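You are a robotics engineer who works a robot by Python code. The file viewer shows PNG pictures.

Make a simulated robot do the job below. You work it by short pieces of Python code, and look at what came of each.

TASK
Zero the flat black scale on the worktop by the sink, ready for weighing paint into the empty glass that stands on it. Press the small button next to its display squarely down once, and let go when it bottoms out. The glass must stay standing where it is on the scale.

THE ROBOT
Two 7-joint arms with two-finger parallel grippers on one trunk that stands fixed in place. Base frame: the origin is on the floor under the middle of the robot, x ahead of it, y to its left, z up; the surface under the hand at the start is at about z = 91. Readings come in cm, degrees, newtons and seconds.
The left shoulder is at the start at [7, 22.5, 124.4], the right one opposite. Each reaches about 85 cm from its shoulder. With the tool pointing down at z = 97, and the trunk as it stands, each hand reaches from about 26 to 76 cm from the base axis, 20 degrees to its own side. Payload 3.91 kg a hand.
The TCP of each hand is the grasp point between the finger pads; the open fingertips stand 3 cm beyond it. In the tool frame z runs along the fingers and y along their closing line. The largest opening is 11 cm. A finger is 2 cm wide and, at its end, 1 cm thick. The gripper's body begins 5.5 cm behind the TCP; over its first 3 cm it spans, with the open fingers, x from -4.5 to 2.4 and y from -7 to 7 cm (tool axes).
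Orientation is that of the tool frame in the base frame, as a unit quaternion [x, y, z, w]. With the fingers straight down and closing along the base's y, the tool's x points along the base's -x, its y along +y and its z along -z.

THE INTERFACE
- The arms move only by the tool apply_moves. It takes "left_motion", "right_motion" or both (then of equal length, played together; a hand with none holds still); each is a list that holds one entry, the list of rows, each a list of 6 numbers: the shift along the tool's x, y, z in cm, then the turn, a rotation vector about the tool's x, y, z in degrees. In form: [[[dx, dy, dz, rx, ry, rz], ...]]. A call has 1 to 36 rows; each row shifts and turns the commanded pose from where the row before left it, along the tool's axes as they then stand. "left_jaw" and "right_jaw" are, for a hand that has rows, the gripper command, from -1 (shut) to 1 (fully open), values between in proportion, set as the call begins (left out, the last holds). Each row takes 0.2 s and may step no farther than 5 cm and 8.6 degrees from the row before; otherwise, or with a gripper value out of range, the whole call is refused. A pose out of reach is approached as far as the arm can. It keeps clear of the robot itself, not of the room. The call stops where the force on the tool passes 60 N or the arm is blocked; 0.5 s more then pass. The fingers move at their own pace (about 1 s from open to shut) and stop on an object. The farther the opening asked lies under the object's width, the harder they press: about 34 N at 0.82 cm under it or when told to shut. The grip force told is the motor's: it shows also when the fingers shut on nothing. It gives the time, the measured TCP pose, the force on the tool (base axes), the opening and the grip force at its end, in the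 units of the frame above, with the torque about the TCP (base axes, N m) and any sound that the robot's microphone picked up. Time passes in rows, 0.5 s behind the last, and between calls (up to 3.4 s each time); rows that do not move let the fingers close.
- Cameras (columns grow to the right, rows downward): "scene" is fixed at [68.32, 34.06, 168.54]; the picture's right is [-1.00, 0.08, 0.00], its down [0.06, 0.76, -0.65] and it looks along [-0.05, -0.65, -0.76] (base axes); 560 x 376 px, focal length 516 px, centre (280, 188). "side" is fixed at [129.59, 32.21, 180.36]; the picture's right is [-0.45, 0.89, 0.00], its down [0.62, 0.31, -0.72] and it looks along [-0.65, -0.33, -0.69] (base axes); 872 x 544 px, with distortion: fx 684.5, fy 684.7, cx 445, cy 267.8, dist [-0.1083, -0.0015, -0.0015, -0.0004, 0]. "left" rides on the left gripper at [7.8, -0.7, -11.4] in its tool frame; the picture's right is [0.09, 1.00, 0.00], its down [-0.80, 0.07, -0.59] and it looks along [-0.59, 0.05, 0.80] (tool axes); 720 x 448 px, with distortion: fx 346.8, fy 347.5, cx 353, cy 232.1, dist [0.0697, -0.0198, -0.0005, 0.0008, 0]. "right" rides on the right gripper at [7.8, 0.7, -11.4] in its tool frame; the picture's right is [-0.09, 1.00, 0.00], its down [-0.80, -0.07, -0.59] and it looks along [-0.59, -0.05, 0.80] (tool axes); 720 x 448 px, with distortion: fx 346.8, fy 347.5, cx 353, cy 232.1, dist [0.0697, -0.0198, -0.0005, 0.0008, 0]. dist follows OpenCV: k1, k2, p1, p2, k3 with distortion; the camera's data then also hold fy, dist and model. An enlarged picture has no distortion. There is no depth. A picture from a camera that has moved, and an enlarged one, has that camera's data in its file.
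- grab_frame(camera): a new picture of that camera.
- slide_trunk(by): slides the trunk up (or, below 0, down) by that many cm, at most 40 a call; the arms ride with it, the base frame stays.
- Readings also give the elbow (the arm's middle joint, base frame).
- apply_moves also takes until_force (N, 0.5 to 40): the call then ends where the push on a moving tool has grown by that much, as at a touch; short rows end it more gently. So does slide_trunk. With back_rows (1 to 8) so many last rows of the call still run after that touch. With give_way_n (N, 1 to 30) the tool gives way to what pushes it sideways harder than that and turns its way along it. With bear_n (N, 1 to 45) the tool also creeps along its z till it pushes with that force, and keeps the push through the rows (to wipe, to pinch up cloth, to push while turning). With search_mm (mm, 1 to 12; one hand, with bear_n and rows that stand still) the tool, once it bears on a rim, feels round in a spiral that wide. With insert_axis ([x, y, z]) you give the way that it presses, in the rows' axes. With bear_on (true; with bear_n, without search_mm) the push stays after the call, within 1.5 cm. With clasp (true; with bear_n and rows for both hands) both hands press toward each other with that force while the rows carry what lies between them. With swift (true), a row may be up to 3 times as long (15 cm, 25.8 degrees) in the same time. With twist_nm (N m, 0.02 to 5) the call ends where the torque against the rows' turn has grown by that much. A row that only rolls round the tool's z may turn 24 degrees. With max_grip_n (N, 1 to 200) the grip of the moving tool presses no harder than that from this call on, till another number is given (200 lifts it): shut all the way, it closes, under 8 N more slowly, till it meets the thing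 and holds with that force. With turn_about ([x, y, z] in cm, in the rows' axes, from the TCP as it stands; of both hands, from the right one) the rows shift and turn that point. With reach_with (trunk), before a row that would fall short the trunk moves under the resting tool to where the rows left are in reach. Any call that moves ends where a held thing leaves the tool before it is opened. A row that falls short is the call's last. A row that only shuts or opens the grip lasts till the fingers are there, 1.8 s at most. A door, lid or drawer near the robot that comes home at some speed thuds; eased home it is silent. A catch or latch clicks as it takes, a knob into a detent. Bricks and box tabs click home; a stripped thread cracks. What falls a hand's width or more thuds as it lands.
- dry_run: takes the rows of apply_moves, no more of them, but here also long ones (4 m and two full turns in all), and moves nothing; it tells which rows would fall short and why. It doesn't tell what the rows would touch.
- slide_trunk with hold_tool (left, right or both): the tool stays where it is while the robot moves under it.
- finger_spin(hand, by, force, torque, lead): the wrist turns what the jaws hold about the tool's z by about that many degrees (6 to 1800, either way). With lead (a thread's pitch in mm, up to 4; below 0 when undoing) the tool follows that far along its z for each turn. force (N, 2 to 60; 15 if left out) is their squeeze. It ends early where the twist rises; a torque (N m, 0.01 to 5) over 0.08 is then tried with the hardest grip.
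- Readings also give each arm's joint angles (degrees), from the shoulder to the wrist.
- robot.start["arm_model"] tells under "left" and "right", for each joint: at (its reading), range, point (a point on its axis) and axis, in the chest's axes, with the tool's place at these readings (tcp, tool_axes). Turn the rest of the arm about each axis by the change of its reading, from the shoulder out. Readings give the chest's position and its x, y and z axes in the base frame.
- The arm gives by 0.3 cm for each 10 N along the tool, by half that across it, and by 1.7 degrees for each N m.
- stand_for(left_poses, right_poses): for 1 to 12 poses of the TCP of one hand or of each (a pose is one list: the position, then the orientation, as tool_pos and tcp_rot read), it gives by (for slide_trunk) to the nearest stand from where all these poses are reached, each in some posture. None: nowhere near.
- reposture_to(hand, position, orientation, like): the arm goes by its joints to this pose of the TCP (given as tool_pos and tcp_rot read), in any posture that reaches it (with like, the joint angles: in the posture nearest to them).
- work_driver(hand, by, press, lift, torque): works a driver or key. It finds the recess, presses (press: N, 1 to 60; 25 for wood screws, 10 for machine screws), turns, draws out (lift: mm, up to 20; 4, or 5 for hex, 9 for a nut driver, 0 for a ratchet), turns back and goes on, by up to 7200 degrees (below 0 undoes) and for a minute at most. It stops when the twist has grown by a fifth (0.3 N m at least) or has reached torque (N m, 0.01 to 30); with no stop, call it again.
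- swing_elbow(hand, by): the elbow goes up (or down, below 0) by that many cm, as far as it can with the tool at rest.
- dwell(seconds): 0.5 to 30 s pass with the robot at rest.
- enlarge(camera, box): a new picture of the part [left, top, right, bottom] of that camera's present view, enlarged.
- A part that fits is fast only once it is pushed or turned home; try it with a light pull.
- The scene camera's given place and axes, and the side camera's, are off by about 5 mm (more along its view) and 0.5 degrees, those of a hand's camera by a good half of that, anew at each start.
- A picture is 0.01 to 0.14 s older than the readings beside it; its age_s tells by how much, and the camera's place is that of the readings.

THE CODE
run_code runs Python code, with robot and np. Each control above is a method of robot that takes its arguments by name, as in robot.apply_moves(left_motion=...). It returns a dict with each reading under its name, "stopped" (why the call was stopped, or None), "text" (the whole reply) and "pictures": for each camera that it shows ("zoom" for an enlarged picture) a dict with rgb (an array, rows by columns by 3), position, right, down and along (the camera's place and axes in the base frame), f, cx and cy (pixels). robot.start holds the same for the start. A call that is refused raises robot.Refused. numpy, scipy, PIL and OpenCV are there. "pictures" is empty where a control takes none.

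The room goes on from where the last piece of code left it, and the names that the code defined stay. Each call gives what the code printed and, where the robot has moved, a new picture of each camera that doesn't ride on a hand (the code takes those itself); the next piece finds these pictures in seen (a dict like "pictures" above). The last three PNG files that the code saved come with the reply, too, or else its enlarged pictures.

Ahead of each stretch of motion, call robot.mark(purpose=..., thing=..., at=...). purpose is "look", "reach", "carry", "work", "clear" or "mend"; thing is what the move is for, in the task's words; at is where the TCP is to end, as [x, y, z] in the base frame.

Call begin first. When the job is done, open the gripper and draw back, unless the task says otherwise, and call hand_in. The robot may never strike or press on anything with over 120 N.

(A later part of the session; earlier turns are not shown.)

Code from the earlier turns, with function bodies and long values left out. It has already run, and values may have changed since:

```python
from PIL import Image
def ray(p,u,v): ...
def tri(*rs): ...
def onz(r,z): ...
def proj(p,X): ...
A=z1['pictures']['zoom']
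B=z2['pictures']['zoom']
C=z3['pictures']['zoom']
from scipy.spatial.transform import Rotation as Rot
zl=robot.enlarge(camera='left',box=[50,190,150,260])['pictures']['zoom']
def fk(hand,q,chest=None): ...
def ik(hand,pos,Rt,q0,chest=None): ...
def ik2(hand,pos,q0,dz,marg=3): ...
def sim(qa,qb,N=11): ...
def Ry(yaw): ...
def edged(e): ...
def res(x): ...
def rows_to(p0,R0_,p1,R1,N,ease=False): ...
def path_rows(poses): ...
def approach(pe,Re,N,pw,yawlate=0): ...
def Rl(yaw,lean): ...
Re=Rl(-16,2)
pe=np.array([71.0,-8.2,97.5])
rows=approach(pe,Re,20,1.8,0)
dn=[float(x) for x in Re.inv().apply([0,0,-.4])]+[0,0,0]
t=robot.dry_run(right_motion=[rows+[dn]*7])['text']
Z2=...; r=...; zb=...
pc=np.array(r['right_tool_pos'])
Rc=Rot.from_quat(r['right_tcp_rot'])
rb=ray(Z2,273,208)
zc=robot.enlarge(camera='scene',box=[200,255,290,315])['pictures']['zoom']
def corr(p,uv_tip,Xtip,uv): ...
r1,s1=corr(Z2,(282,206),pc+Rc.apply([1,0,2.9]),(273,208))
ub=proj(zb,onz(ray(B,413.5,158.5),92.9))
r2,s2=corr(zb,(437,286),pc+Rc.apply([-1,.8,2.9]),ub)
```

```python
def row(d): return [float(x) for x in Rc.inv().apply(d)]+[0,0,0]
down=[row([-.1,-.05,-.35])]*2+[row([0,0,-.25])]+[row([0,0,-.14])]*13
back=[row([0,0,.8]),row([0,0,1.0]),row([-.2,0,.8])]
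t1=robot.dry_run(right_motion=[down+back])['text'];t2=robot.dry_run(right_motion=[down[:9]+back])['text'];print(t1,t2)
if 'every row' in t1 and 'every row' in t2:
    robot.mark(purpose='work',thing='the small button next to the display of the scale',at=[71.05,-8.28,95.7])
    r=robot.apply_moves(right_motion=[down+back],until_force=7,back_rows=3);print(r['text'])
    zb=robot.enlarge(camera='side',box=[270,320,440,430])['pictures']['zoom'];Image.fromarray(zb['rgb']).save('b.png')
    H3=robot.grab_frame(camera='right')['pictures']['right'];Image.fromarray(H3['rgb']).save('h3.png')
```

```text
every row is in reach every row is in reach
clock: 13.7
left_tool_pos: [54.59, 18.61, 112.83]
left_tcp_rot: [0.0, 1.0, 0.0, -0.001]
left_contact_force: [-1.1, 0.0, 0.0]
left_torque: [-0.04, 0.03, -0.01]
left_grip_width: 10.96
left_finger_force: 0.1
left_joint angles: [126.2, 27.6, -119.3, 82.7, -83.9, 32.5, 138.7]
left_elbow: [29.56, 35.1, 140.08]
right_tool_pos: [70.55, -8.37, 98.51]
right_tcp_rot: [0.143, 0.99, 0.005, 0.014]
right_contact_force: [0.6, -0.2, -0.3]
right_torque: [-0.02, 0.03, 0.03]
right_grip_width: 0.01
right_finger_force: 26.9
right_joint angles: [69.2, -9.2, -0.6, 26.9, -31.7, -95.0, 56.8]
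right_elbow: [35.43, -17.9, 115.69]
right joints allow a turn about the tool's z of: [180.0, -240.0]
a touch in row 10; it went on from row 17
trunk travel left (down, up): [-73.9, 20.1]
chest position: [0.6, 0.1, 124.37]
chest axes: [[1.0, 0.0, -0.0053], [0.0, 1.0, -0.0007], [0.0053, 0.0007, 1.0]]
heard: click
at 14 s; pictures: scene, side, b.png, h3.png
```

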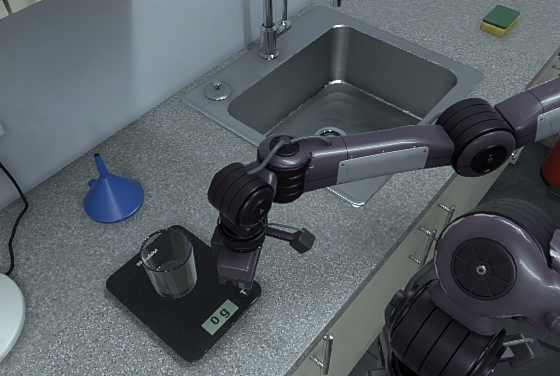

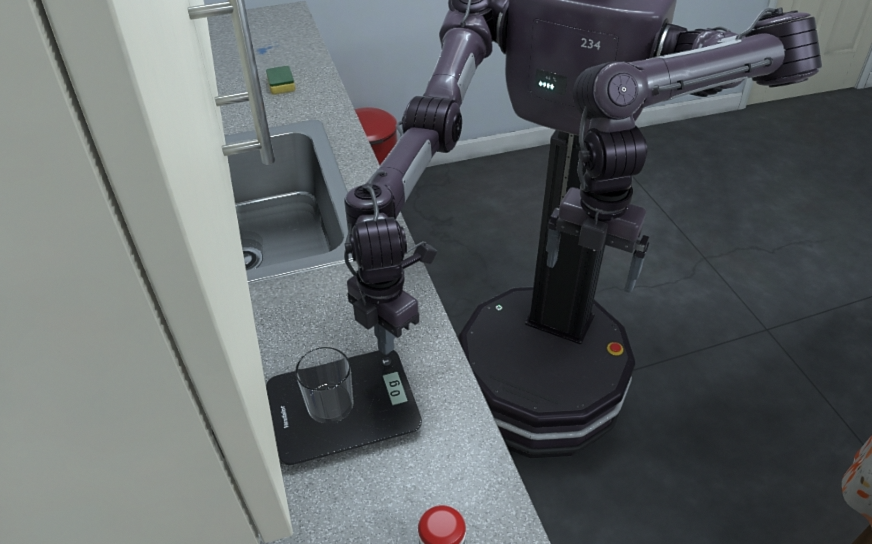

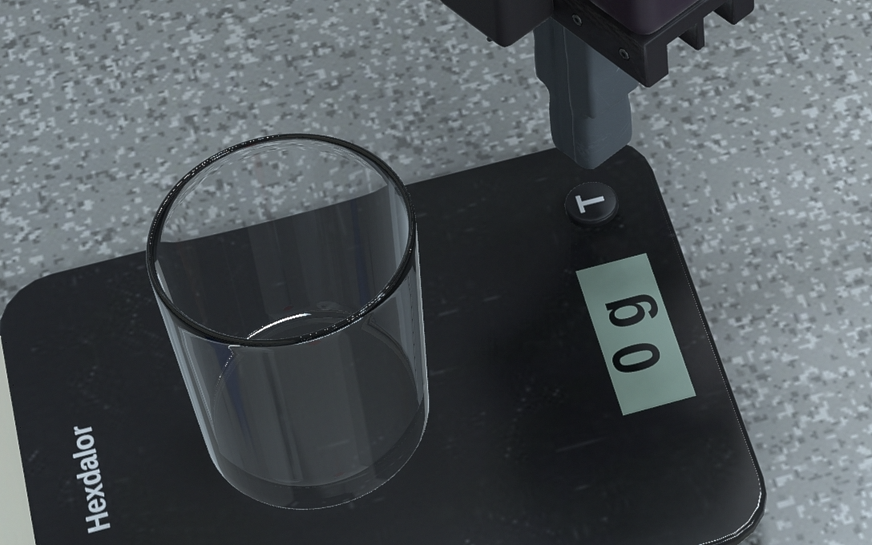

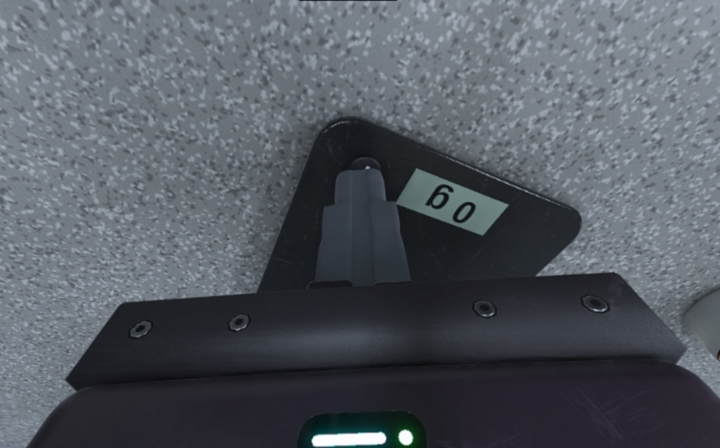

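```python
pc=np.array(r['right_tool_pos']);Rc=Rot.from_quat(r['right_tcp_rot'])
for pe,lean in (([61,-13,107],20),([61,-13,107],30),([62,-12,107],35)):
    rows=rows_to(pc,Rc,pe,Rl(-16,lean),9,True)
    t=robot.dry_run(right_motion=[rows])['text'];print(pe,lean,t)
    if 'every row' in t:
        robot.mark(purpose='clear',thing='the scale and the glass',at=pe)
        r=robot.apply_moves(right_motion=[rows],right_jaw=1);print(r['text']);break
zf=robot.enlarge(camera='scene',box=[90,200,280,376])['pictures']['zoom']
Image.fromarray(np.hstack([C['rgb'],zf['rgb']])).save('cmp.png')
```

```text
[61, -13, 107] 20 every row is in reach
clock: 17.3
left_tool_pos: [54.6, 18.61, 112.82]
left_tcp_rot: [0.0, 1.0, 0.0, -0.001]
left_contact_force: [1.0, -0.5, -0.4]
left_torque: [0.0, 0.0, -0.02]
left_grip_width: 10.96
left_finger_force: 0.0
left_joint angles: [126.2, 27.4, -119.4, 82.5, -83.9, 32.5, 138.5]
left_elbow: [29.56, 35.1, 140.08]
right_tool_pos: [60.89, -12.98, 106.97]
right_tcp_rot: [0.135, 0.975, 0.061, 0.165]
right_contact_force: [0.2, -0.4, -0.2]
right_torque: [0.02, 0.02, -0.03]
right_grip_width: 10.95
right_finger_force: 0.0
right_joint angles: [37.3, -11.3, -0.3, 95.0, -16.6, -113.0, 35.4]
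right_elbow: [26.12, -16.69, 102.25]
right joints allow a turn about the tool's z of: [170.0, 0.0]
trunk travel left (down, up): [-73.9, 20.1]
chest position: [0.48, 0.06, 124.23]
chest axes: [[1.0, 0.0, -0.0048], [0.0, 1.0, -0.0006], [0.0048, 0.0006, 1.0]]
at 17 s; pictures: scene, side, cmp.png
```

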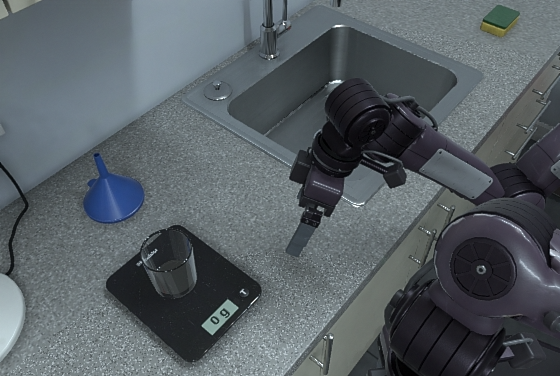

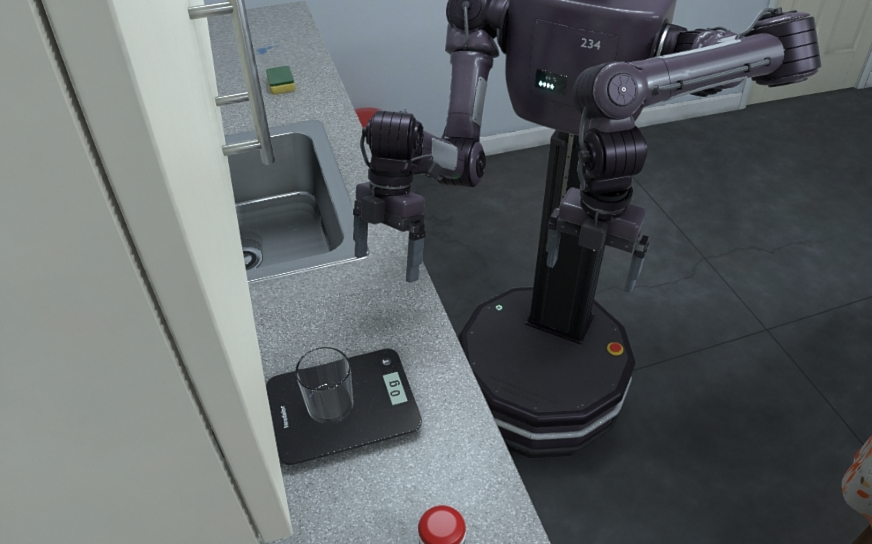

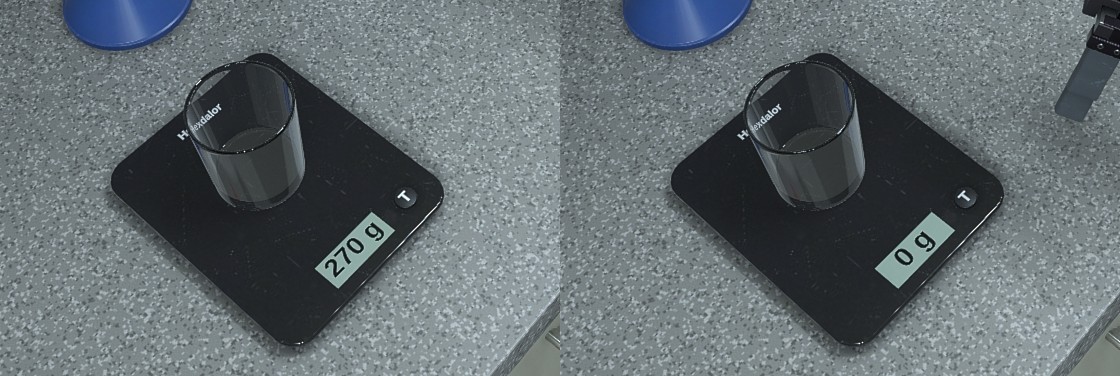

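Request:
hand_in()

```text
Handed in.
```

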